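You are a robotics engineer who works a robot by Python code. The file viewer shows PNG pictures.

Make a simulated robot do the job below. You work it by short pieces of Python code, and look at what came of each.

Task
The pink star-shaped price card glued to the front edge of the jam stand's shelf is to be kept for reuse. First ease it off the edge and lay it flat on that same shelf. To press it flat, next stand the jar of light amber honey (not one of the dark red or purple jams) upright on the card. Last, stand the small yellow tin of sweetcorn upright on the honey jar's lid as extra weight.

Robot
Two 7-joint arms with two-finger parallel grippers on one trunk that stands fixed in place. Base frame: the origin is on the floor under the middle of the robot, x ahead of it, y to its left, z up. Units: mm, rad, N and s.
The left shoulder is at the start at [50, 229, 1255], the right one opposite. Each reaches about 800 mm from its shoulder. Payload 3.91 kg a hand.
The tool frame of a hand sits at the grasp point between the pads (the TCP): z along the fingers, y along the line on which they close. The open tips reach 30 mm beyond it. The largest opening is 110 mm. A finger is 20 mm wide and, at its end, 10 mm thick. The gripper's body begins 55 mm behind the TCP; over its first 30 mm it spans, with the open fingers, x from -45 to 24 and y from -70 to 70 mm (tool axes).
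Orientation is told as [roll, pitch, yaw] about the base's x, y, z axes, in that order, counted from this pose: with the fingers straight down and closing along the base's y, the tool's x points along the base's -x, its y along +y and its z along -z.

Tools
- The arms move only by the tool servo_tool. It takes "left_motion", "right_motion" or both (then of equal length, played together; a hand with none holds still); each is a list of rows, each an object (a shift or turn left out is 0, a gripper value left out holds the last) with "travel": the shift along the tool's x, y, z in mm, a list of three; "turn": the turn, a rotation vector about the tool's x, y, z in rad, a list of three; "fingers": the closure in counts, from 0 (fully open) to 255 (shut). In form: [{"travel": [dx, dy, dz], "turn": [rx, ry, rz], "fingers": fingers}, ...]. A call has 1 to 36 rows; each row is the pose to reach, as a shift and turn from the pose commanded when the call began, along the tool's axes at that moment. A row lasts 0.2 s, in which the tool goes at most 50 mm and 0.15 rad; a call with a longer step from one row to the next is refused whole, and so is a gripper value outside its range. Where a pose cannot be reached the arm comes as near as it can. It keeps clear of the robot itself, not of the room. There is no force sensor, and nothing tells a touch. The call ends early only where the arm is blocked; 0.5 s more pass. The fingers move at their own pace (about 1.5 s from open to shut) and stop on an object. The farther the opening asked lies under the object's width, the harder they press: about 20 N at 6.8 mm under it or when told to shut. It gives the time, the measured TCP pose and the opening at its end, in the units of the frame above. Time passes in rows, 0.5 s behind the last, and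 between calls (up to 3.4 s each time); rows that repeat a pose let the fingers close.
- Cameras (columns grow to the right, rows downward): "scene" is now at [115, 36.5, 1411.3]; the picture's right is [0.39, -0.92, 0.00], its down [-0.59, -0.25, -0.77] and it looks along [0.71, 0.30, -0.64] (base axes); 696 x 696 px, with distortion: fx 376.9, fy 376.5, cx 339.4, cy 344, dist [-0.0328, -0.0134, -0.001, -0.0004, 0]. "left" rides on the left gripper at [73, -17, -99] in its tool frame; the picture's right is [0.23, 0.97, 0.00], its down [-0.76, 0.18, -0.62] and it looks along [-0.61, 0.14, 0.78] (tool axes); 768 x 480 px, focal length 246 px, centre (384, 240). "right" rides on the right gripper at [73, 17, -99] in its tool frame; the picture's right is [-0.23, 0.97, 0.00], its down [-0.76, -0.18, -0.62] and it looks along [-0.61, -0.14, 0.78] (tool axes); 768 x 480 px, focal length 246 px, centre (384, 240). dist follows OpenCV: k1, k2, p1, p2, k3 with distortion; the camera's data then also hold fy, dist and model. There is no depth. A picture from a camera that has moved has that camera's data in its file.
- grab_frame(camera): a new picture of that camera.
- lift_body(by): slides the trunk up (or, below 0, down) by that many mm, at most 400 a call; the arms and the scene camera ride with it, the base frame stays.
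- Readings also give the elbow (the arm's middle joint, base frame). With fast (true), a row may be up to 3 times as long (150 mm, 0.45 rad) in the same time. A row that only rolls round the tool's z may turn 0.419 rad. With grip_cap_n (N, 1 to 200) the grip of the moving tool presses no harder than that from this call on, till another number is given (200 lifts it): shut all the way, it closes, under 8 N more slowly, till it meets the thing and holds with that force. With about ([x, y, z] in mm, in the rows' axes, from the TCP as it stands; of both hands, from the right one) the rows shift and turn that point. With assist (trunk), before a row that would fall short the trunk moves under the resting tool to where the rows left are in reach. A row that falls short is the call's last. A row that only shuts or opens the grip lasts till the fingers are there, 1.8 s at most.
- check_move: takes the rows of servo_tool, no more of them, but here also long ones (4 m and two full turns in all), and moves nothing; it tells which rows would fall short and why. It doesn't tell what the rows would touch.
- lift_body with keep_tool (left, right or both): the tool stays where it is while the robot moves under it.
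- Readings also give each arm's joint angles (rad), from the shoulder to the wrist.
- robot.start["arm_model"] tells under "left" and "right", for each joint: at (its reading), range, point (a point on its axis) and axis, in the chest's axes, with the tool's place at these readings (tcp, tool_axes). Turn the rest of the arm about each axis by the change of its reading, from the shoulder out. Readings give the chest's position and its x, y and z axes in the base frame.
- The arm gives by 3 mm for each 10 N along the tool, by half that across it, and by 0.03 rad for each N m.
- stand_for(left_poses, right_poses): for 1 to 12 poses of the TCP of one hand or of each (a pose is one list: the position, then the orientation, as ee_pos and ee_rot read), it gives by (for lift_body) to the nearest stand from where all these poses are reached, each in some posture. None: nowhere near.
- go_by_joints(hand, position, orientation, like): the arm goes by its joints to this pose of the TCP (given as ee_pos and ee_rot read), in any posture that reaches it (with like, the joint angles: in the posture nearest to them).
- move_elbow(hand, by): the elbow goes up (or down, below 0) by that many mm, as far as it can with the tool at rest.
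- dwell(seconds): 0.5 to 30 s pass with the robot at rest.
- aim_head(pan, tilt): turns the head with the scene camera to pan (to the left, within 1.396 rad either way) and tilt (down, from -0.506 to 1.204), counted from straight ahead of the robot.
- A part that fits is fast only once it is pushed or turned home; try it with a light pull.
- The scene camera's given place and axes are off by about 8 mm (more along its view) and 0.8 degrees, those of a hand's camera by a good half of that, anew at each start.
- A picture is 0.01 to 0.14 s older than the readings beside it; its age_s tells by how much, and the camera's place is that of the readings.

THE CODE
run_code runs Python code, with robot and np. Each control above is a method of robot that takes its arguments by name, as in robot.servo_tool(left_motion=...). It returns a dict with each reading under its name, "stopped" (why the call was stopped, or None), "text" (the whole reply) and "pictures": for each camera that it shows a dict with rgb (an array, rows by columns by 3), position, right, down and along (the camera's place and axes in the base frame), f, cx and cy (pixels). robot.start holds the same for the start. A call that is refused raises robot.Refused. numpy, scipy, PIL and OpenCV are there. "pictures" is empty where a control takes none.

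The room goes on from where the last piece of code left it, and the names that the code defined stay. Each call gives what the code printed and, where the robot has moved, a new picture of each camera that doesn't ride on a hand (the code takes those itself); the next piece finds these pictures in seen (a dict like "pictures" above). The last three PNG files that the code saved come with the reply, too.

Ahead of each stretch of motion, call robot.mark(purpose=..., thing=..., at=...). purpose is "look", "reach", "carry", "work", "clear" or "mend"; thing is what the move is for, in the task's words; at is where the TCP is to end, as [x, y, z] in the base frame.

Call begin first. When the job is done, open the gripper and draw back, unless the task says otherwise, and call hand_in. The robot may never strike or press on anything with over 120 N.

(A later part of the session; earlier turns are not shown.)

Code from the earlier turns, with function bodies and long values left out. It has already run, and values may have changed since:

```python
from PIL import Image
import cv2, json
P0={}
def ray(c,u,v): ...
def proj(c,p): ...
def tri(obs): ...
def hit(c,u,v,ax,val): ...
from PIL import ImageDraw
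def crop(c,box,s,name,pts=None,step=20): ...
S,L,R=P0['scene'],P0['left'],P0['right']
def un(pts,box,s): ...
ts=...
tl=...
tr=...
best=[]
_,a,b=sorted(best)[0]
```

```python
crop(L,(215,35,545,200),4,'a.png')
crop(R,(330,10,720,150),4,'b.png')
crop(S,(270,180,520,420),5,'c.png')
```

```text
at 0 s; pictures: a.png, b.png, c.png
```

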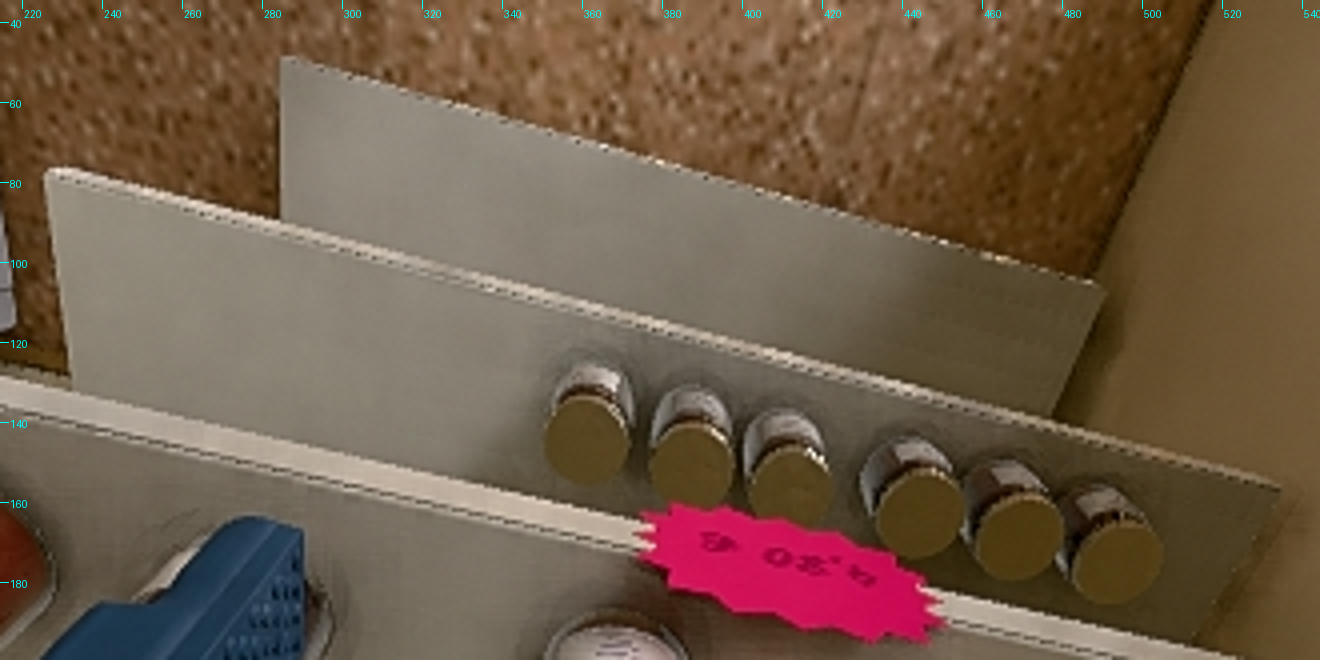

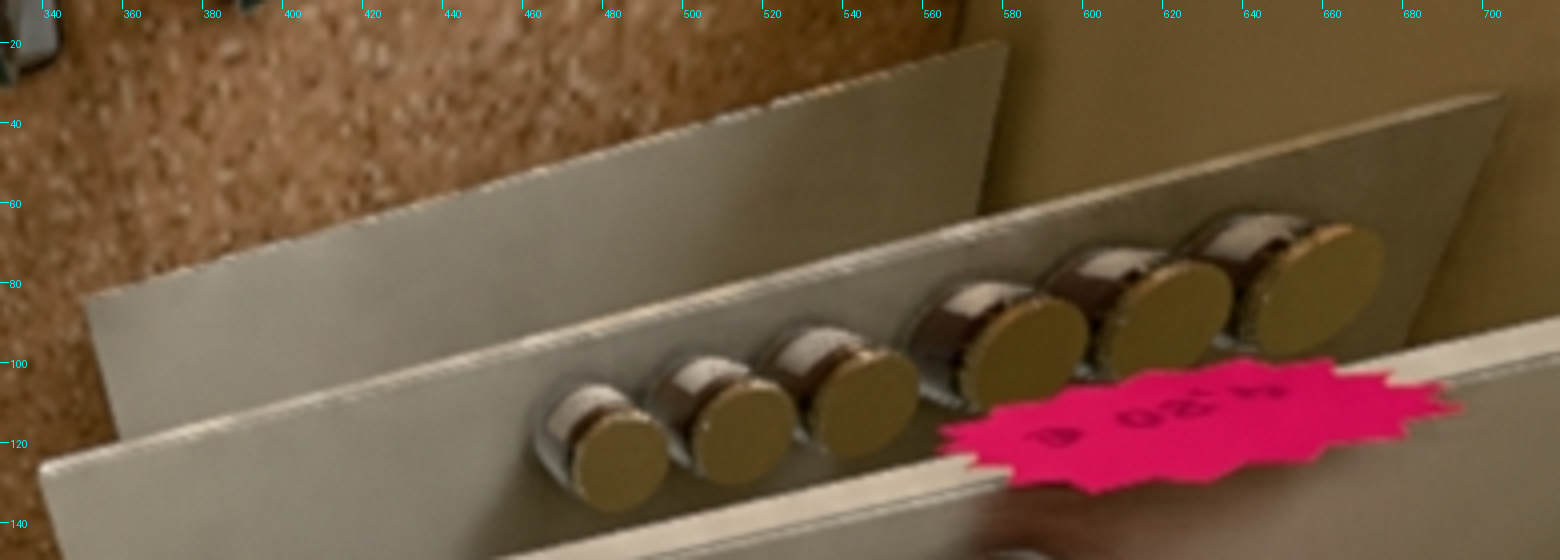

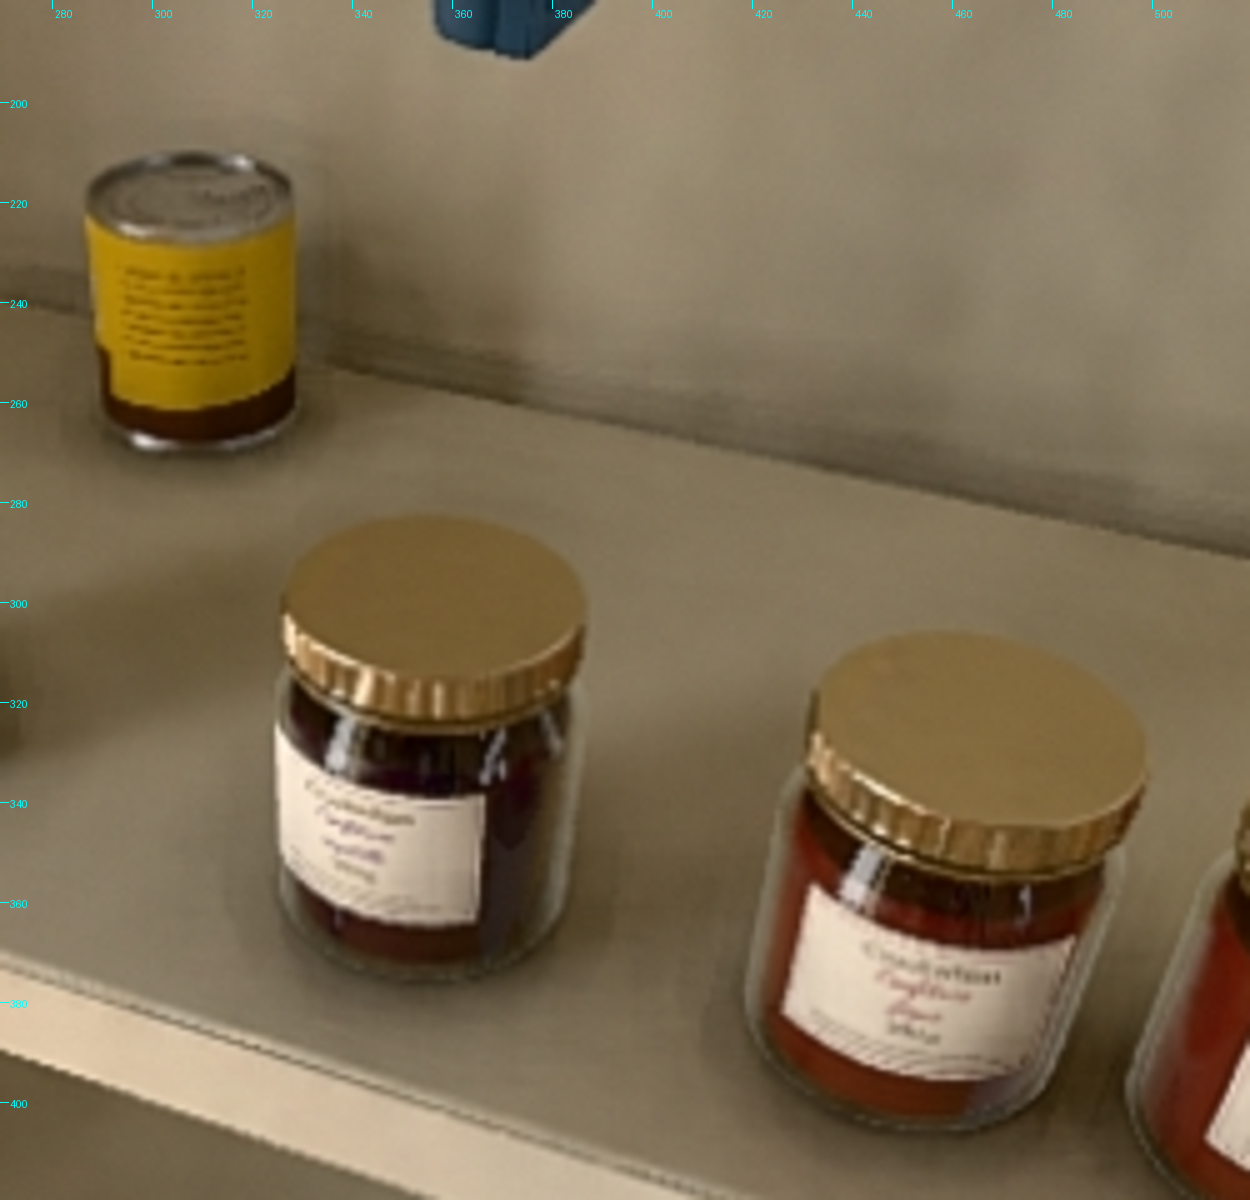

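```python
from scipy.spatial.transform import Rotation as Rot
from scipy.optimize import least_squares
PICS={'S0':('scene',S),'L0':('left',L),'R0':('right',R)}
OBS=[]
def add(pic,box,s,d,sig=0.6):
    for k,(x,y) in d.items(): OBS.append((pic,k,box[0]+x/s-.5,box[1]+y/s-.5,sig))
for i in range(16):
    OBS.append(('S0',f't{i}',*ts[i],.7));OBS.append(('L0',f't{i}',*tl[(i-1)%16],.7));OBS.append(('R0',f't{i}',*tr[(i-1)%16],.9))
add('S0',(480,280),5,dict(cTR=(627,1005),cBR=(553,1090),l4b=(156,637),l4t=(217,512),j4=(388,343)))
add('L0',(60,80),6,dict(cTR=(160,163),cBR=(258,140),l4b=(553,428),l4t=(445,481),j4=(282,614),l3b=(920,507),l3t=(838,563),j3=(686,690)))
add('R0',(290,140),6,dict(cTR=(107,300),cBR=(128,256),l4b=(450,378),l4t=(440,455),j4=(382,612),l3b=(752,320),l3t=(766,392),j3=(703,550),l2b=(1004,268),l2t=(1040,336)))
add('S0',(270,180),5,dict(l3b=(780,1013),l3t=(812,884),j3=(982,729),l2b=(476,919),l2t=(485,795)))
add('S0',(90,180),5,dict(j1=(700,449),l1b=(787,738),l1t=(765,617),hb=(283,330),ht=(247,214)))
add('L0',(320,130),6,dict(j1=(279,597)))
add('R0',(528,60),5,dict(j1=(410,658),l1b=(175,523),l1t=(243,574),hb=(1043,680),ht=(1190,742)))
add('S0',(0,110),6,dict(bxB=(391,992),bxT=(8,160)))
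add('L0',(460,140),5,dict(bxB=(381,477),bxT=(752,950),s2L=(377,86)))
add('S0',(60,370),5,dict(s2L=(58,262),s3L=(346,832),m1=(313,143),m2=(451,207),m3=(597,266),m4=(790,328),m5=(950,395),m6=(1127,469)),.8)
add('L0',(215,35),4,dict(s2R=(45,177),s3R=(281,60),s3L=(1106,289),m1=(1117,561),m2=(1018,537),m3=(919,515),m4=(790,488),m5=(691,468),m6=(586,443)),.8)
add('R0',(330,10),4,dict(s2R=(40,473),s3R=(85,299),s3L=(1009,43),s2L=(1506,97),m1=(1320,291),m2=(1170,322),m3=(1029,355),m4=(863,404),m5=(745,434),m6=(619,463)),.8)
def corr(c,p):
    A=np.array([c['right'],c['down'],c['along']],float).T
    U,_,Vt=np.linalg.svd(A);A=U@Vt
    A2=A@Rot.from_rotvec(p[3:6]).as_matrix()
    d=dict(c);d['position']=np.array(c['position'])+A@p[:3];d['right'],d['down'],d['along']=A2.T
    return d
CAMS=['scene','left','right']
SIG={'scene':[4,4,7,.009,.009,.009],'left':[2.5,2.5,4,.005,.005,.005],'right':[2.5,2.5,4,.005,.005,.005]}
CAL={k:np.zeros(6) for k in CAMS}; PT={}; PC={}
def BA(extra=None):
    global CAL,PT,PC
    from collections import Counter
    cnt=Counter(o[1] for o in OBS); names=[n for n in cnt if cnt[n]>=2]; ob=[o for o in OBS if cnt[o[1]]>=2]
    pk=list(PICS)
    X0=[PT[n] if n in PT else tri([(PICS[o[0]][1],o[2],o[3]) for o in ob if o[1]==n])[0] for n in names]
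    x0=np.concatenate([np.concatenate([CAL[k] for k in CAMS]),np.zeros(6*len(pk)),np.ravel(X0)])
    off=18+6*len(pk)
    def unpack(x):
        cal={k:x[6*i:6*i+6] for i,k in enumerate(CAMS)}
        cs={k:corr(PICS[k][1],cal[PICS[k][0]]+x[18+6*i:24+6*i]) for i,k in enumerate(pk)}
        return cal,cs,{n:x[off+3*i:off+3*i+3] for i,n in enumerate(names)}
    def f(x):
        cal,cs,pt=unpack(x)
        r=[(proj(cs[o[0]],pt[o[1]])-o[2:4])/o[4] for o in ob]
        r+= [cal[k]/SIG[k] for k in CAMS]
        r+= [x[18+6*i:24+6*i]/[.7,.7,.7,.0015,.0015,.0015] for i in range(len(pk))]
        if extra: r.append(np.array(extra(pt,cs),float))
        return np.concatenate(r)
    s=least_squares(f,x0,loss='soft_l1',f_scale=2,x_scale='jac')
    CAL,PC,PT=unpack(s.x)
    r=s.fun[:2*len(ob)].reshape(-1,2)
    print('rms',np.sqrt((r**2).mean()).round(2),'bad',[(o[0],o[1],e.round(1).tolist()) for o,e in zip(ob,r) if np.abs(e).max()>2.5])
    for k in CAMS: print(k,CAL[k][:3].round(1),CAL[k][3:].round(4))
def extra0(pt,cs):
    return [(pt['cTR'][2]-pt['bxB'][2])/1.5,(pt['s2L'][2]-pt['s2R'][2])/2,(pt['s3L'][2]-pt['s3R'][2])/3,*((pt['bxB']-pt['bxT'])[:2]/1.5)]
BA(extra0)
np.set_printoptions(suppress=True,precision=3,linewidth=150)
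for n in PT: print(n,PT[n].round(1))
```

```text
rms 0.37 bad []
scene [ 3.4  2.6 -2.2] [-0.0004  0.0009 -0.0111]
left [-0.7  1.3  1.7] [ 0.0005 -0.0045 -0.0018]
right [ 1.6 -1.1 -3.4] [0.0019 0.0032 0.0019]
t0 [ 376.8  416.6 1140.1]
t1 [ 377.8  446.  1127.1]
t2 [ 375.3  456.8 1107.2]
t3 [ 377.1  461.7 1081.4]
t4 [ 374.5  455.4 1062.9]
t5 [ 375.5  444.4 1037.5]
t6 [ 376.2  418.  1024.8]
t7 [ 376.6  388.1 1022. ]
t8 [ 376.7  357.3 1023.6]
t9 [ 377.4  330.5 1034.3]
t10 [ 376.4  315.1 1059.2]
t11 [ 376.5  313.4 1082.9]
t12 [ 377.9  316.5 1104.6]
t13 [ 377.5  330.1 1128.1]
t14 [ 377.   357.7 1139.7]
t15 [ 376.6  387.2 1142.6]
cTR [ 376.2 -124.6 1098.4]
cBR [ 374.9 -124.  1069.9]
l4b [ 411.8  -30.  1121.8]
l4t [ 414.   -31.2 1156.4]
j4 [ 438.9  -51.9 1187. ]
l3b [ 414.1   57.8 1119.5]
l3t [ 414.8   57.3 1156.5]
j3 [ 440.3   33.6 1185.9]
l2b [ 413.   127.5 1121.8]
l2t [ 416.   128.5 1155.4]
j1 [ 438.3  318.5 1185.3]
l1b [ 418.3  289.9 1119.1]
l1t [ 418.9  289.6 1155.5]
hb [ 547.   592.2 1118.5]
ht [ 542.4  585.2 1164. ]
bxB [ 435.4  672.2 1098.8]
bxT [ 435.6  672.2 1315.3]
s2L [377.8 853.8 682.6]
s3L [319.5 850.2 167.9]
m1 [438.1 698.2 778.8]
m2 [436.5 614.7 777.7]
m3 [436.7 533.3 778.7]
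m4 [437.1 429.4 791.9]
m5 [439.1 356.6 788.7]
m6 [440.3 278.8 784.7]
s2R [ 378.  -125.3  682.7]
s3R [ 317.8 -122.9  167.9]
at 0 s; pictures: none, as the robot has not moved
```

```python
Sc,Lc,Rc=PC['S0'],PC['L0'],PC['R0']
ZS=1098.5
def U(p,box,s): return un([p],box,s)[0]
print('wall',[hit(Sc,*U(p,(90,180),5),2,ZS) for p in [(320,185),(600,238),(950,312)]],[hit(Sc,*U(p,(270,180),5),2,ZS) for p in [(400,378),(1200,550)]], hit(Sc,*U((528,130),(480,280),5),2,ZS))
print('box back',hit(Sc,*U((538,912),(0,110),6),2,ZS))
print('edge',[hit(Sc,*U(p,(0,110),6),2,ZS) for p in [(0,1035),(400,1168),(760,1290)]],[hit(Lc,*U(p,(460,140),5),2,ZS) for p in [(0,258),(862,449)]])
def circ(cx,cy,z,r,n=48): return [np.array([cx+r*np.cos(a),cy+r*np.sin(a),z]) for a in np.linspace(0,2*np.pi,n,endpoint=False)]
def fitc(P):
    P=np.array(P)[:,:2];s=least_squares(lambda x:np.linalg.norm(P-x[:2],axis=1)-x[2],[*P.mean(0),30]);return s.x.round(1),s.fun.round(1)
# honey lid top
for z in (1185,1190,1195,1200):
    print('honey',z,fitc([hit(Sc,*U(p,(0,110),6),2,z) for p in [(616,556),(650,520),(720,496),(780,491),(850,502),(870,520),(840,546),(760,566),(680,571),(635,568)]]))
print('honey base',fitc([hit(Sc,*U(p,(0,110),6),2,ZS+2) for p in [(722,880),(770,899),(830,900),(900,882),(955,850),(968,822)]]+[hit(Rc,*U(p,(528,60),5),2,ZS+2) for p in [(940,720),(965,665),(1040,600),(1120,562),(1180,558)]]))
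for z in (1165,1170,1175,1180):
    print('tin',z,fitc([hit(Sc,*U(p,(270,180),5),2,z) for p in [(86,198),(115,167),(190,151),(260,163),(294,192),(265,222),(190,238),(115,228)]]))
print('tin base',fitc([hit(Sc,*U(p,(270,180),5),2,ZS+1) for p in [(103,422),(135,445),(195,453),(260,440),(296,410)]]+[hit(Lc,*U(p,(320,130),6),2,ZS+1) for p in [(103,870),(135,830),(190,816),(245,835),(277,885)]]))
print('j1',fitc([hit(Sc,*U(p,(90,180),5),2,ZS+2) for p in [(630,770),(690,798),(760,800),(840,772),(885,715)]]+[hit(Rc,*U(p,(528,60),5),2,ZS+2) for p in [(110,590),(135,525),(200,465),(280,438)]]))
```

```text
wall [array([ 693.6,  726.4, 1098.5]), array([ 695.6,  574.3, 1098.5]), array([ 692.7,  405.5, 1098.5])] [array([ 696.9,  262. , 1098.5]), array([ 693.7,  -15.2, 1098.5])] [ 694.9 -126.8 1098.5]
box back [ 486.8  675.7 1098.5]
edge [array([ 374.6,  759.5, 1098.5]), array([ 376.3,  589.8, 1098.5]), array([ 376.3,  464.7, 1098.5])] [array([ 377.6,  476.2, 1098.5]), array([ 377.6,  853.9, 1098.5])]
honey 1185 (array([579.3, 651.7,  35.9]), array([-0.2, -0.7,  2.5, -0. , -2.9,  0.1,  2.5,  0.1, -1.5,  0.2]))
honey 1190 (array([569. , 638. ,  35.1]), array([-0.2, -0.7,  2.4, -0. , -2.8,  0.1,  2.4,  0.2, -1.5,  0.2]))
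honey 1195 (array([558.7, 624.3,  34.4]), array([-0.2, -0.7,  2.4, -0.1, -2.8,  0.1,  2.3,  0.2, -1.5,  0.2]))
honey 1200 (array([548.4, 610.5,  33.5]), array([-0.3, -0.6,  2.3, -0. , -2.7,  0.1,  2.3,  0.2, -1.4,  0.2]))
honey base (array([553.3, 621. ,  36.2]), array([-0.6, -0.2,  1.6,  0.9,  0.6,  1. , -0.8, -2.4, -0.8,  0.8, -0.1]))
tin 1165 (array([671. , 331.1,  37.1]), array([-2. , -0.8,  2.6, -0.4, -1.3, -0.6,  1.6,  0.9]))
tin 1170 (array([659.7, 325. ,  36.3]), array([-2. , -0.8,  2.6, -0.5, -1.2, -0.6,  1.6,  0.9]))
tin 1175 (array([648.3, 318.9,  35.6]), array([-2. , -0.8,  2.5, -0.4, -1.3, -0.6,  1.6,  0.9]))
tin 1180 (array([637. , 312.8,  34.8]), array([-1.9, -0.8,  2.4, -0.4, -1.2, -0.6,  1.5,  0.9]))
tin base (array([645.4, 316.7,  34.1]), array([ 0.9,  0.6, -0.8, -1.8, -0.4,  1.8,  0.1,  1. , -0.8, -0.7]))
j1 (array([442. , 320.8,  36.4]), array([ 0.2,  0.5,  1.2,  1. ,  0.1, -0.3, -1.2, -1.1, -0.4]))
at 0 s; pictures: none, as the robot has not moved
```

```python
from scipy.spatial.transform import Slerp
R0=np.diag([-1.,1,-1])
def RM(rpy): return Rot.from_euler('xyz',rpy).as_matrix()@R0
def RPY(M): return Rot.from_matrix(M@R0).as_euler('xyz')
def Rx(a): return Rot.from_rotvec([a,0,0]).as_matrix()
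def Ry(a): return Rot.from_rotvec([0,a,0]).as_matrix()
def Rz(a): return Rot.from_rotvec([0,0,a]).as_matrix()
D=np.deg2rad
CMD={h:(np.array(robot.start[h+'_ee_pos'],float),RM([0,0,0])) for h in ('left','right')}
LAST=robot.start
def cnt(w): return int(round(np.clip(255*(1-w/110),0,255)))
def rows(hand,poses,base=None):
    p0,M0=base or CMD[hand]; out=[]
    for q in poses:
        r={'travel':(M0.T@(np.array(q[0])-p0)).round(3).tolist(),'turn':Rot.from_matrix(M0.T@q[1]).as_rotvec().round(5).tolist()}
        if len(q)>2 and q[2] is not None: r['fingers']=cnt(q[2])
        out.append(r)
    return out
def steps(hand,poses):
    pp=[CMD[hand]]+list(poses)
    return max(np.linalg.norm(np.array(a[0])-b[0]) for a,b in zip(pp,pp[1:])),max(Rot.from_matrix(a[1].T@b[1]).magnitude() for a,b in zip(pp,pp[1:]))
def report(hand,r):
    p,M=CMD[hand]
    print('t',r['time_s'],'stopped',r['stopped'],'pos',r[hand+'_ee_pos'],'rot',r[hand+'_ee_rot'],'w',r[hand+'_width'])
    print('  err',(np.array(r[hand+'_ee_pos'])-p).round(1),Rot.from_matrix(RM(r[hand+'_ee_rot'])@M.T).as_rotvec().round(3),'q',r[hand+'_joint angles'],'elbow',r[hand+'_elbow'],'chest',r['chest position'])
def play(hand,poses,**kw):
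    global LAST
    r=robot.servo_tool(**{hand+'_motion':rows(hand,poses)},**kw)
    CMD[hand]=(np.array(poses[-1][0],float),poses[-1][1]); LAST=r
    report(hand,r)
    if r['stopped']: print(r['text'])
    return r
def check(hand,poses):
    print('steps',np.round(steps(hand,poses),3),len(poses))
    r=robot.check_move(**{hand+'_motion':rows(hand,poses)}); print(r['text']); return r
def ease(n,a=0.25):
    t=np.linspace(0,1,2001); v=np.minimum(1,np.minimum(t,1-t)/a); s=np.cumsum(v); s/=s[-1]
    return np.interp(np.arange(1,n+1)/n,t,s)
def bez(P,s):
    P=[np.array(p,float) for p in P]
    while len(P)>1: P=[a*(1-s)+b*s for a,b in zip(P,P[1:])]
    return P[0]
def snap(name,cam):
    c=robot.grab_frame(camera=cam)['pictures'][cam]; PICS_ALL[name]=(cam,c); return c
PICS_ALL=dict(PICS)
def cc(name): 
    if name in PC: return PC[name]
    cam,c=PICS_ALL[name]; return corr(c,CAL[cam])
p0=CMD['left'][0]
pre=np.array([376.5,387,1200])
path=[(bez([p0,[350,370,1350],[376.5,387,1270],pre],s),Rz(D(90)*s)@R0,110-70*s) for s in ease(14,.2)]
check('left',path)
# whole plan, coarse
Mp=Ry(D(-40))@Rz(D(270))@R0
plan=[(pre,Rz(D(90))@R0),([376.5,387,1142],Rz(D(90))@R0),([340,400,1150],Ry(D(-12))@Rz(D(90))@R0),([330,440,1230],Ry(D(-25))@Rz(D(180))@R0),([410,470,1200],Mp),([400,470,1140],Mp)]
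print(Mp[:,2]); check('left',plan);
```

```text
steps [26.145  0.14 ] 14
every row is in reach
[ 0.643  0.    -0.766]
steps [244.531   1.588] 6
left hand would fall short: row 5, 6 (row 5: joint 7 at its end (1 is at the shoulder); short by 24.0 mm and 1.274 rad; another posture of the arm reaches the last pose; with assist the robot looks for a place from which the rows are in reach)
at 0 s; pictures: scene
```

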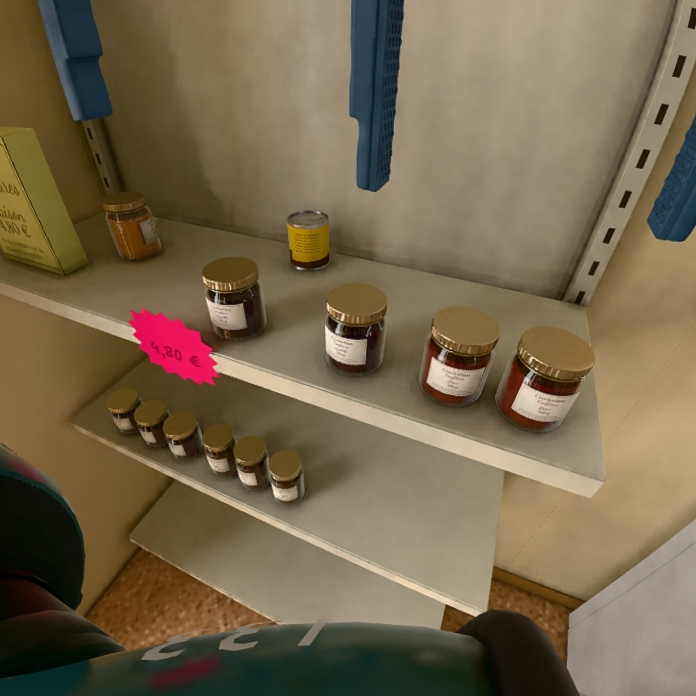

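```python
AM=robot.start['arm_model']
def fk(hand,q,chest=(-0.4,-0.1,1256.0)):
    m=AM[hand];Rm=np.eye(3);t=np.zeros(3);pts=[]
    for i in range(7):
        a=np.array(m['axis'][i]);a=a/np.linalg.norm(a);p=np.array(m['point'][i])
        pts.append(Rm@p+t+chest)
        Q=Rot.from_rotvec(a*(q[i]-m['at'][i])).as_matrix()
        t=Rm@(p-Q@p)+t;Rm=Rm@Q
    return Rm@np.array(m['tcp'])+t+chest,Rm@np.array(m['tool_axes']).T,pts
def ik(hand,p,M,q0,chest=(-0.4,-0.1,1256.0)):
    rg=np.array(AM[hand]['range']);q0=np.clip(q0,rg[:,0]+.01,rg[:,1]-.01)
    def f(q):
        a,B,_=fk(hand,q,chest);return np.concatenate([(a-p)/100,Rot.from_matrix(B@M.T).as_rotvec(),.02*(q-q0)])
    s=least_squares(f,q0,bounds=(rg[:,0],rg[:,1]));return s.x,np.abs(s.fun[:6]).max()
def dense(a,plan,n=8):
    out=[]
    for b in plan:
        sl=Slerp([0,1],Rot.from_matrix([a[1],b[1]]))
        out+=[(np.array(a[0])*(1-s)+np.array(b[0])*s,sl(s).as_matrix()) for s in np.arange(1,n+1)/n];a=b
    return out
q=np.array(AM['left']['at'])
dp=dense(CMD['left'],plan)
for i,(p,M) in enumerate(dp):
    q,e=ik('left',p,M,q)
    if i%8==7: print(p,q.round(2),round(e,3),fk('left',q)[2][3].round())
def rows_un(hand,poses):
    rr=rows(hand,poses);prev=np.zeros(3)
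    for r in rr:
        v=np.array(r['turn']);n=np.linalg.norm(v)
        if n>1e-6:
            c=[v,v*(1-2*np.pi/n)];v=min(c,key=lambda x:np.linalg.norm(x-prev))
        r['turn']=v.tolist();prev=v
    return rr
print(robot.check_move(left_motion=rows_un('left',dense(CMD['left'],plan,6)))['text'])
```

```text
[ 376.5  387.  1200. ] [-0.11  2.35  0.03  1.9  -0.84  1.25 -1.31] 0.0 [  94.  448. 1471.]
[ 376.5  387.  1142. ] [-0.21  2.32 -0.01  1.97 -0.93  1.1  -1.26] 0.0 [ 112.  456. 1458.]
[ 340.  400. 1150.] [ 0.18  2.29 -0.32  2.19 -1.07  0.92 -1.23] 0.0 [  33.  466. 1457.]
[ 330.  440. 1230.] [ 0.4   2.57 -0.54  2.15 -0.7   0.77 -0.1 ] 0.0 [ -34.  406. 1497.]
[ 410.  470. 1200.] [ 0.09  2.57 -0.59  2.05 -0.18  0.28  0.94] 0.0 [  44.  407. 1510.]
[ 400.  470. 1140.] [ 0.03  2.46 -0.64  2.12 -0.23  0.11  0.89] 0.0 [  59.  434. 1489.]
every row is in reach
at 0 s; pictures: scene
```

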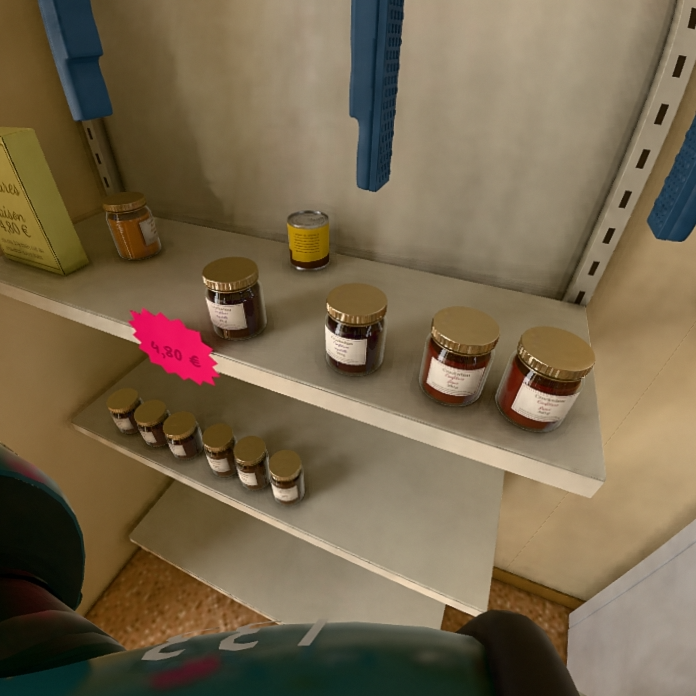

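```python
robot.mark(purpose='reach',thing='pink star-shaped price card',at=[376.5,387,1142])
play('left',path)
L1=snap('L1','left');R1=snap('R1','right');S1=snap('S1','scene')
crop(cc('L1'),(0,0,768,480),2,'a.png',[PT[f't{i}'] for i in range(16)],step=50)
crop(cc('R1'),(528,60,768,250),5,'b.png',[PT[f't{i}'] for i in range(16)])
```

```text
t 3.2 stopped None pos [375.3, 386.6, 1200.4] rot [0.001, -0.002, 1.573] w 40.8
  err [-1.2 -0.4  0.4] [0.002 0.001 0.002] q [-0.112, 2.307, 0.066, 1.906, -0.885, 1.292, -1.267] elbow [94.8, 459.9, 1462.0] chest [0.1, 0.6, 1255.7]
at 3 s; pictures: scene, a.png, b.png
```

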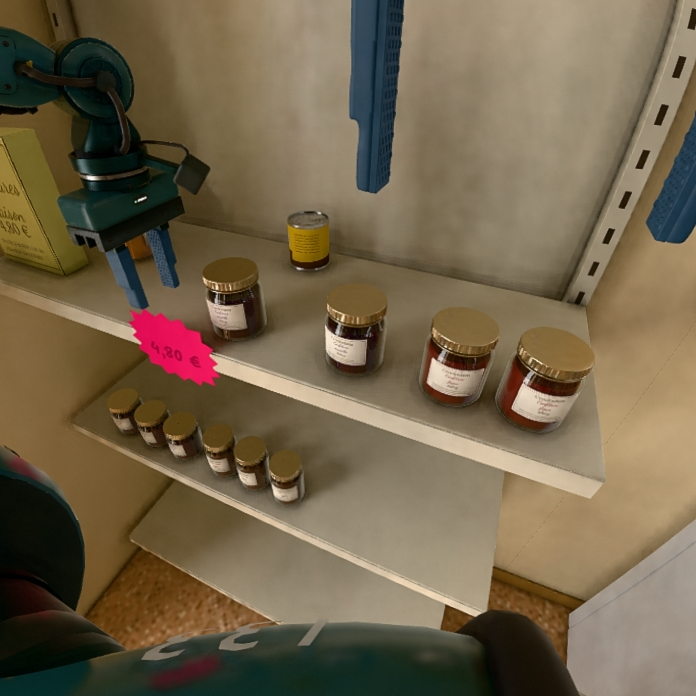

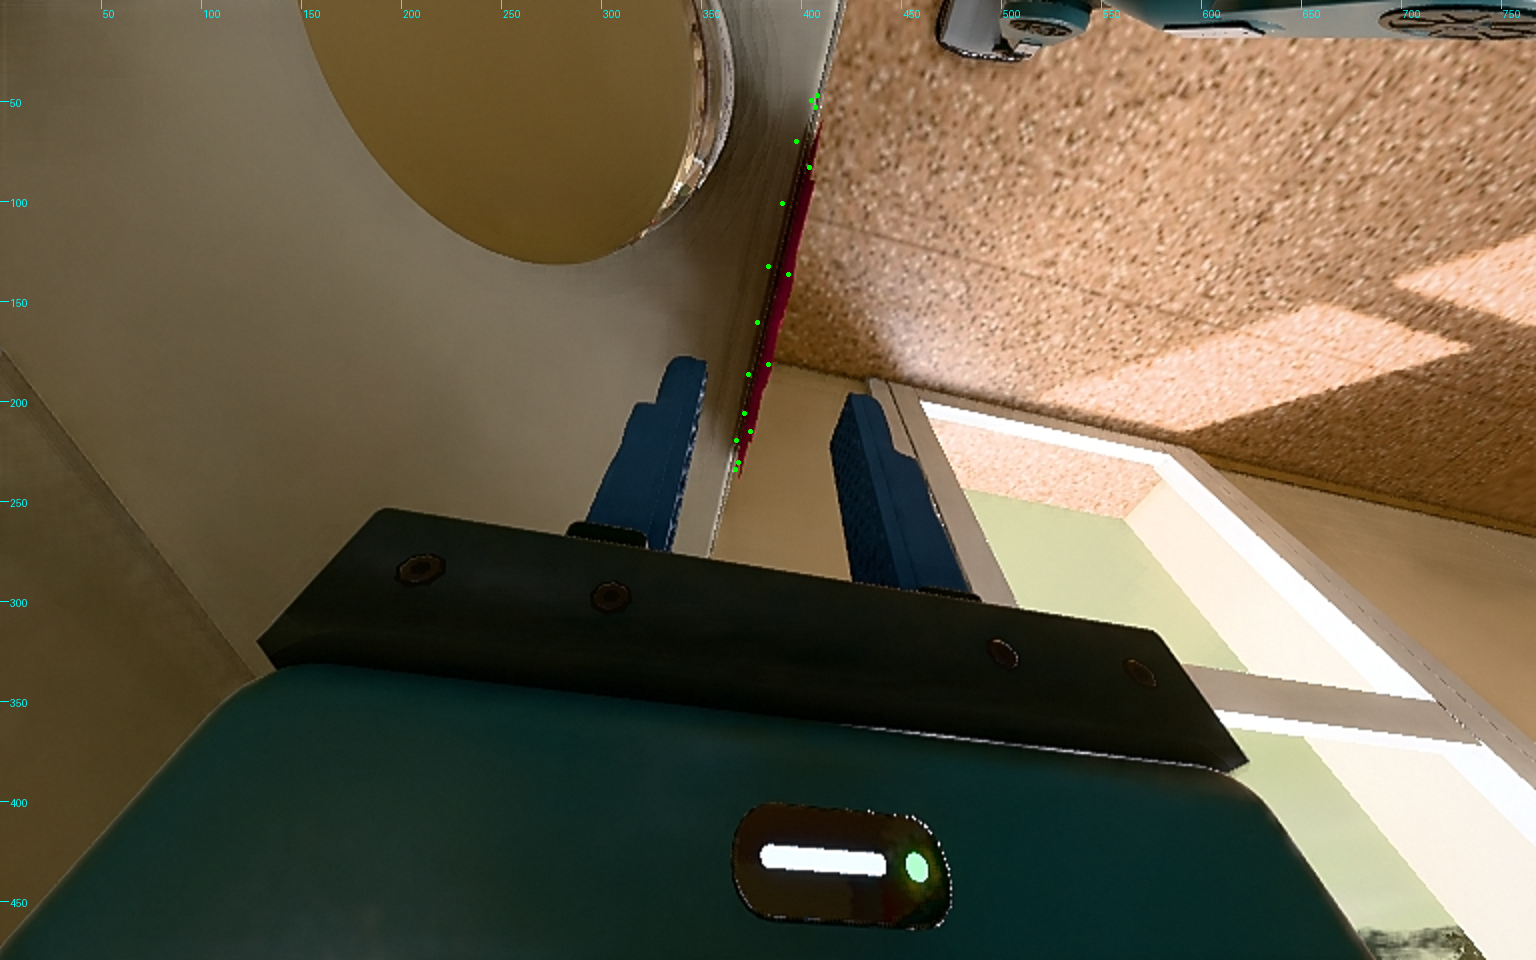

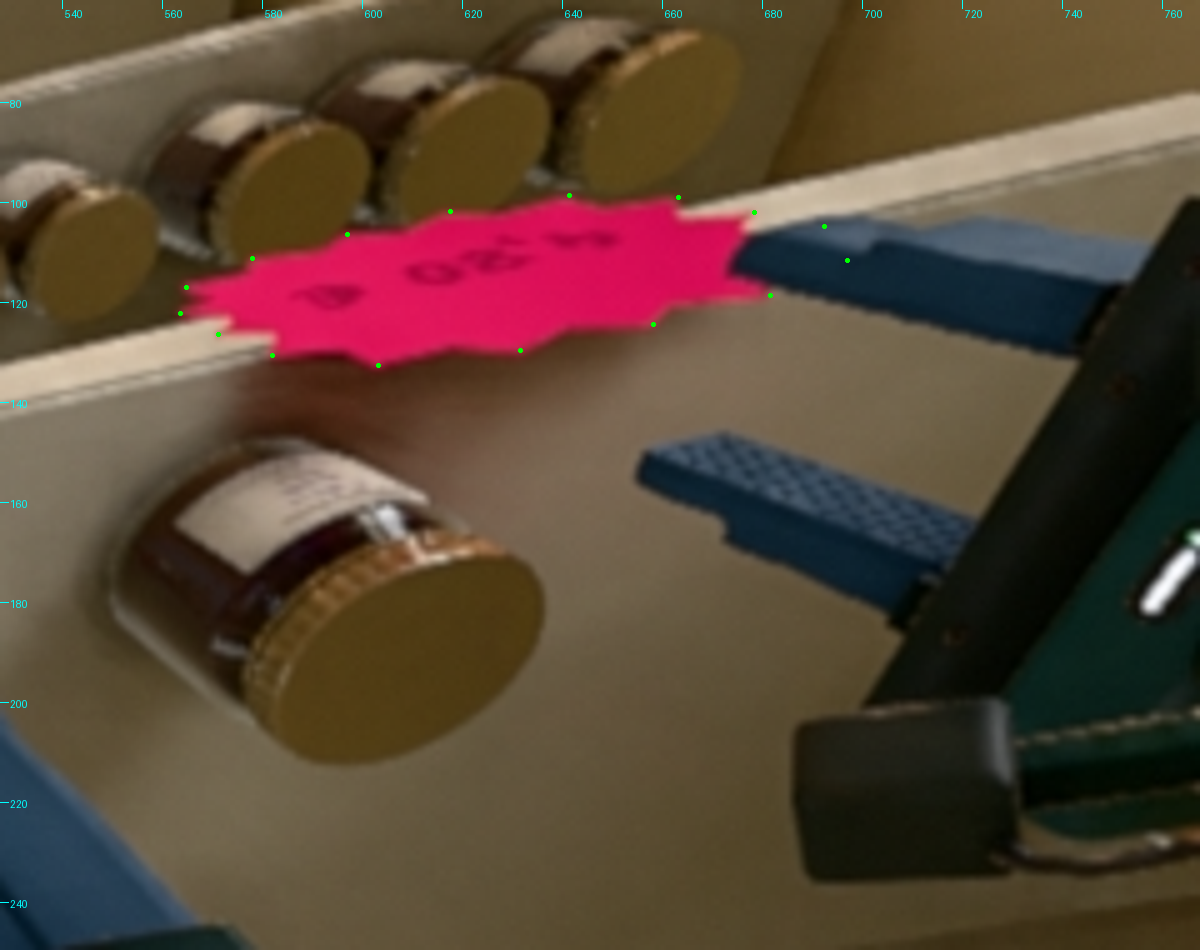

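```python
def tcp(r,hand='left'): return np.array(r[hand+'_ee_pos'],float),RM(r[hand+'_ee_rot'])
def tips(r,hand='left'):
    p,M=tcp(r,hand);w=r[hand+'_width']/2
    return [p+M@np.array([x,s*w,30]) for s in(-1,1) for x in(-10,10)]
def bright(c,g=0.6):
    d=dict(c);d['rgb']=(255*(c['rgb']/255.)**g).astype(np.uint8);return d
crop(bright(cc('L1')),(310,20,470,280),5,'a.png',tips(LAST))
crop(bright(cc('S1')),(95,240,215,330),10,'b.png',tips(LAST),step=10)
crop(bright(cc('R1')),(640,90,740,180),10,'c.png',tips(LAST),step=10)
```

```text
at 3 s; pictures: a.png, b.png, c.png
```

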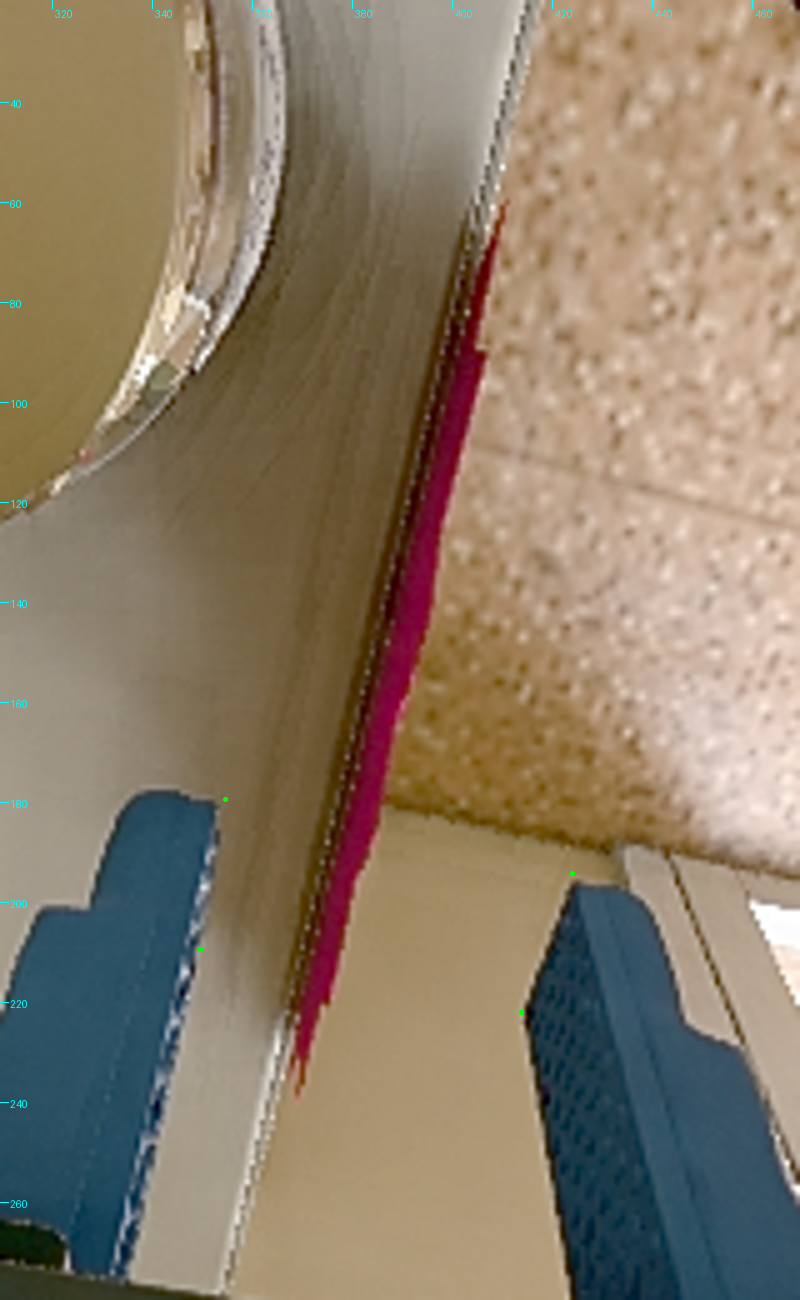

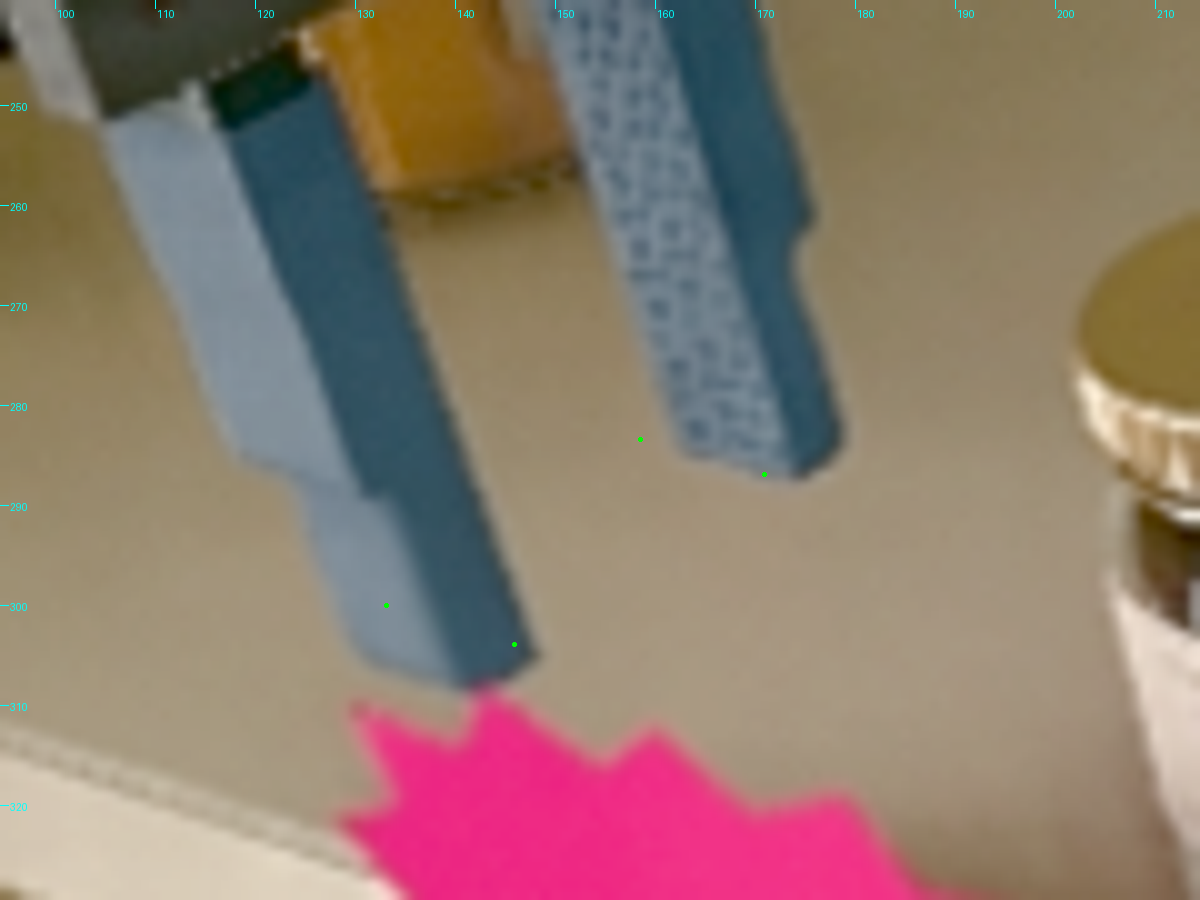

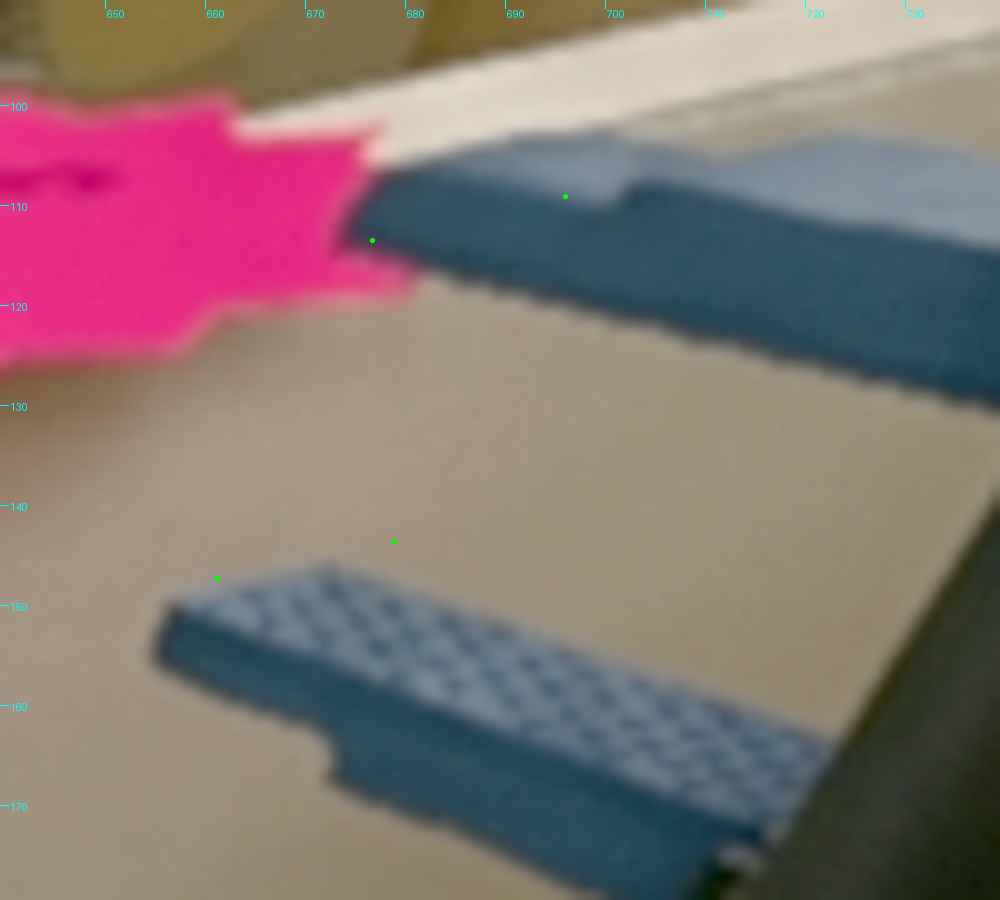

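```python
PICS.update({k:PICS_ALL[k] for k in ('L1',)})
ST1=LAST
# S1 and R1 are the same viewpoints as S0, R0
FO=[]  # (pic, state, hand, sx, sy, u, v)
def addf(pic,st,hand,box,s,d):
    for (sx,sy),(x,y) in d.items(): FO.append((pic,st,hand,sx,sy,box[0]+x/s-.5,box[1]+y/s-.5))
addf('L1',ST1,'left',(310,20),5,{(1,-1):(216,802),(1,1):(577,884),(-1,1):(525,1017)})
addf('S0',ST1,'left',(95,240),10,{(1,-1):(790,478),(-1,-1):(680,455),(1,1):(540,657)})
addf('R0',ST1,'left',(640,90),10,{(1,-1):(170,603),(-1,-1):(330,565),(1,1):(335,245)})
addf('L0',robot.start,'left',(460,140),5,{(1,1):(95,340),(-1,1):(25,463)})
addf('L0',robot.start,'left',(215,35),4,{(1,-1):(303,531)})
addf('R0',robot.start,'right',(290,140),6,{(1,1):(1077,188),(-1,1):(1082,358),(-1,-1):(88,555),(1,-1):(18,420)})
addf('S0',robot.start,'right',(270,180),5,{(1,1):(530,58)})
LINE=[('L1',*U(p,(310,20),5)) for p in [(527,5),(478,200),(283,1030),(226,1280)]]
RIM=[('L1',*U(p,(0,0),2)) for p in [(303,5),(330,90),(400,190),(480,247),(560,264),(620,245)]]
def extra1(pt,cs):
    r=list(extra0(pt,cs))
    for pic,st,hand,sx,sy,u,v in FO:
        p,M=tcp(st,hand);X=p+M@np.array([sx*9.5,sy*(st[hand+'_width']/2+.5),30])
        o,d=ray(cs[pic],u,v);e=(X-o)-d*((X-o)@d);r+=list(e/(0.7 if np.linalg.norm(X-o)<200 and pic!='S0' else 1.3))
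    for pic,u,v in LINE:
        o,d=ray(cs[pic],u,v);X=o+d*(pt['cTR'][2]-o[2])/d[2]
        a=pt['cTR'];xe=a[0]+(X[1]-a[1])*(pt['s2L'][0]-pt['s2R'][0])/(pt['s2L'][1]-pt['s2R'][1]);r.append((X[0]-xe)/1.0)
    dd=[]
    for pic,u,v in RIM:
        o,d=ray(cs[pic],u,v);X=o+d*(pt['j1'][2]-o[2])/d[2];dd.append(np.linalg.norm((X-pt['j1'])[:2]))
    r+=list((np.array(dd)-np.mean(dd))/.5)
    return r
BA(extra1)
print(np.round(extra1(PT,PC),1))
for n in ['t0','t3','t7','t11','t14','t15','cTR','cBR','j1','bxB','bxT','s2L','s2R']: print(n,PT[n].round(1))
print([hit(PC['L1'],u,v,2,PT['cTR'][2]) for _,u,v in LINE]); print(fitc([hit(PC['L1'],u,v,2,PT['j1'][2]) for _,u,v in RIM]))
print('low tips',[hit(PC['L1'],*U(p,(310,20),5),2,z) for p,z in [((508,200),1059),((487,352),1034),((432,600),1023),((380,825),1022),((330,1000),1025),((298,1098),1063)]])
crop(bright(PC['L1']),(310,20,470,280),5,'a.png',tips(LAST)+[PT[f't{i}'] for i in range(16)])
```

```text
rms 0.41 bad []
scene [ 2.   1.9 -4.6] [ 0.001 -0.    -0.011]
left [-0.1  1.1 -0.4] [-0.002 -0.001 -0.002]
right [ 1.6 -1.1 -6.3] [0.    0.006 0.002]
[-1.1 -0.1  0.  -0.1  0.2 -0.4  0.8  0.4  1.4  0.3 -0.3  1.  -0.4 -0.6 -0.2  0.2 -0.  -0.2  0.8  0.9 -0.2  0.5  0.5 -1.2  0.4 -0.2 -0.9  0.6  0.2
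  0.3 -0.1  0.   0.3 -0.6 -0.2 -0.2 -0.1 -0.2  0.1  0.6 -0.1  0.1  0.1  0.1  0.1 -0.2 -0.   0.1 -0.1  0.1 -0.7 -0.6 -0.   0.3 -0.3  0.6 -0.3  0.1
  0.5  0.2 -0.8  0.4  0.7  0.3 -0.2 -0.5]
t0 [ 375.8  419.3 1141.8]
t3 [ 376.3  464.8 1082.8]
t7 [ 376.   391.2 1022.8]
t11 [ 376.   316.1 1083.9]
t14 [ 376.2  360.3 1141.2]
t15 [ 375.7  389.8 1144.3]
cTR [ 377.6 -124.9 1097.2]
cBR [ 376.4 -124.4 1068.1]
j1 [ 439.5  322.4 1185.7]
bxB [ 435.4  678.3 1098.9]
bxT [ 435.5  677.9 1317.3]
s2L [378.4 863.7 678.6]
s2R [ 379.1 -124.1  678.8]
[array([ 377. ,  298.8, 1097.2]), array([ 377.4,  318.9, 1097.2]), array([ 377.7,  457.8, 1097.2]), array([ 377.4,  532.9, 1097.2])]
(array([439.9, 323.1,  32. ]), array([-0.1,  0.1,  0.1, -0.1, -0.1,  0.1]))
low tips [array([ 369.8,  318.8, 1059. ]), array([ 364.5,  342.1, 1034. ]), array([ 361.6,  390.6, 1023. ]), array([ 360.1,  445.3, 1022. ]), array([ 361.7,  496.6, 1025. ]), array([ 367.7,  501.5, 1063. ])]
at 3 s; pictures: a.png
```

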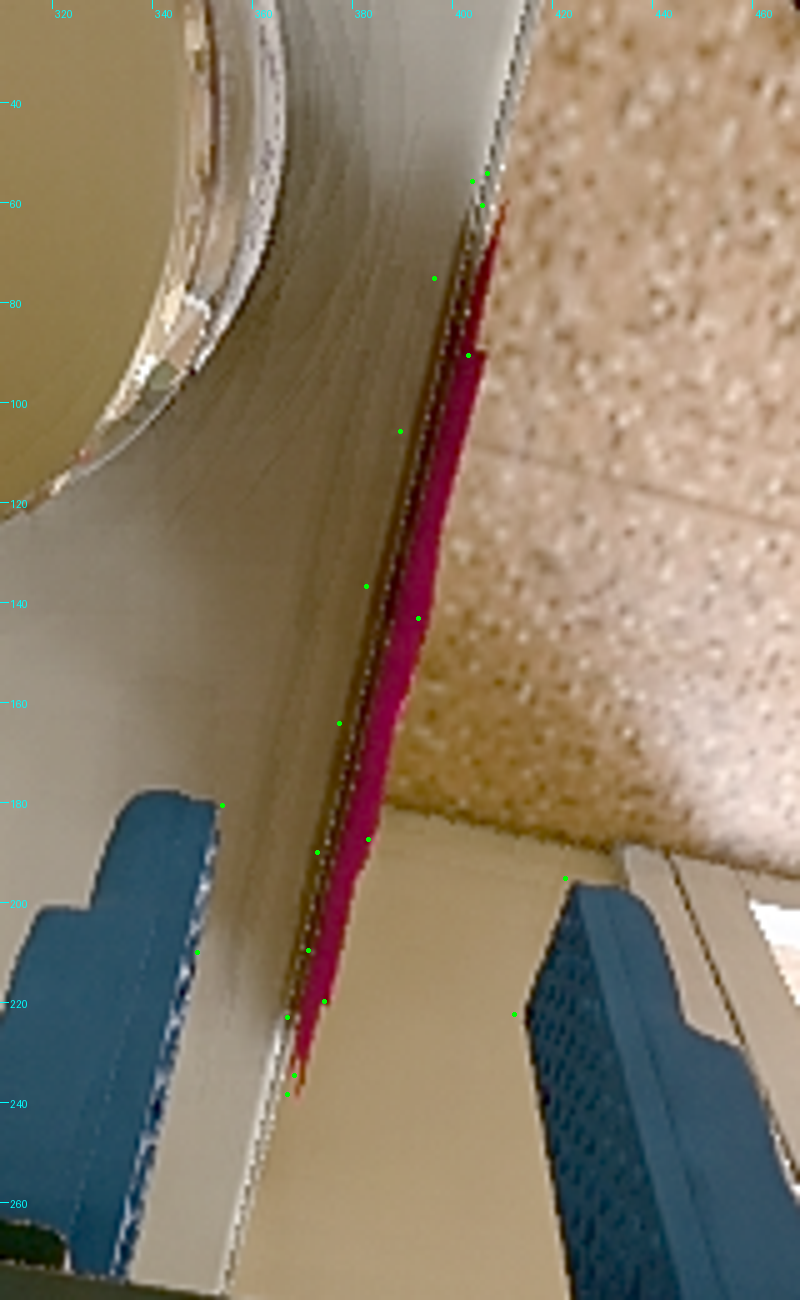

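```python
M90=Rz(D(90))@R0
g=np.array([376.2,390,1143.])
robot.mark(purpose='reach',thing='pink star-shaped price card',at=g.tolist())
path=[(pre+(g-pre)*s,M90,40-24*s) for s in ease(6,.3)]+[(g,M90,0),(g,M90,0)]
play('left',path)
L2=snap('L2','left');R2=snap('R2','right');S2=snap('S2','scene');ST2=LAST
crop(bright(cc('L2')),(230,0,530,300),4,'a.png')
crop(bright(cc('S2')),(95,260,275,400),7,'b.png',step=10)
```

```text
t 5.4 stopped None pos [375.4, 389.2, 1142.9] rot [0.005, -0.002, 1.574] w 0.5
  err [-0.8 -0.8 -0.1] [0.002 0.005 0.003] q [-0.202, 2.262, 0.024, 1.963, -0.983, 1.155, -1.222] elbow [109.6, 468.5, 1444.0] chest [0.0, 0.5, 1255.7]
at 5 s; pictures: scene, a.png, b.png
```

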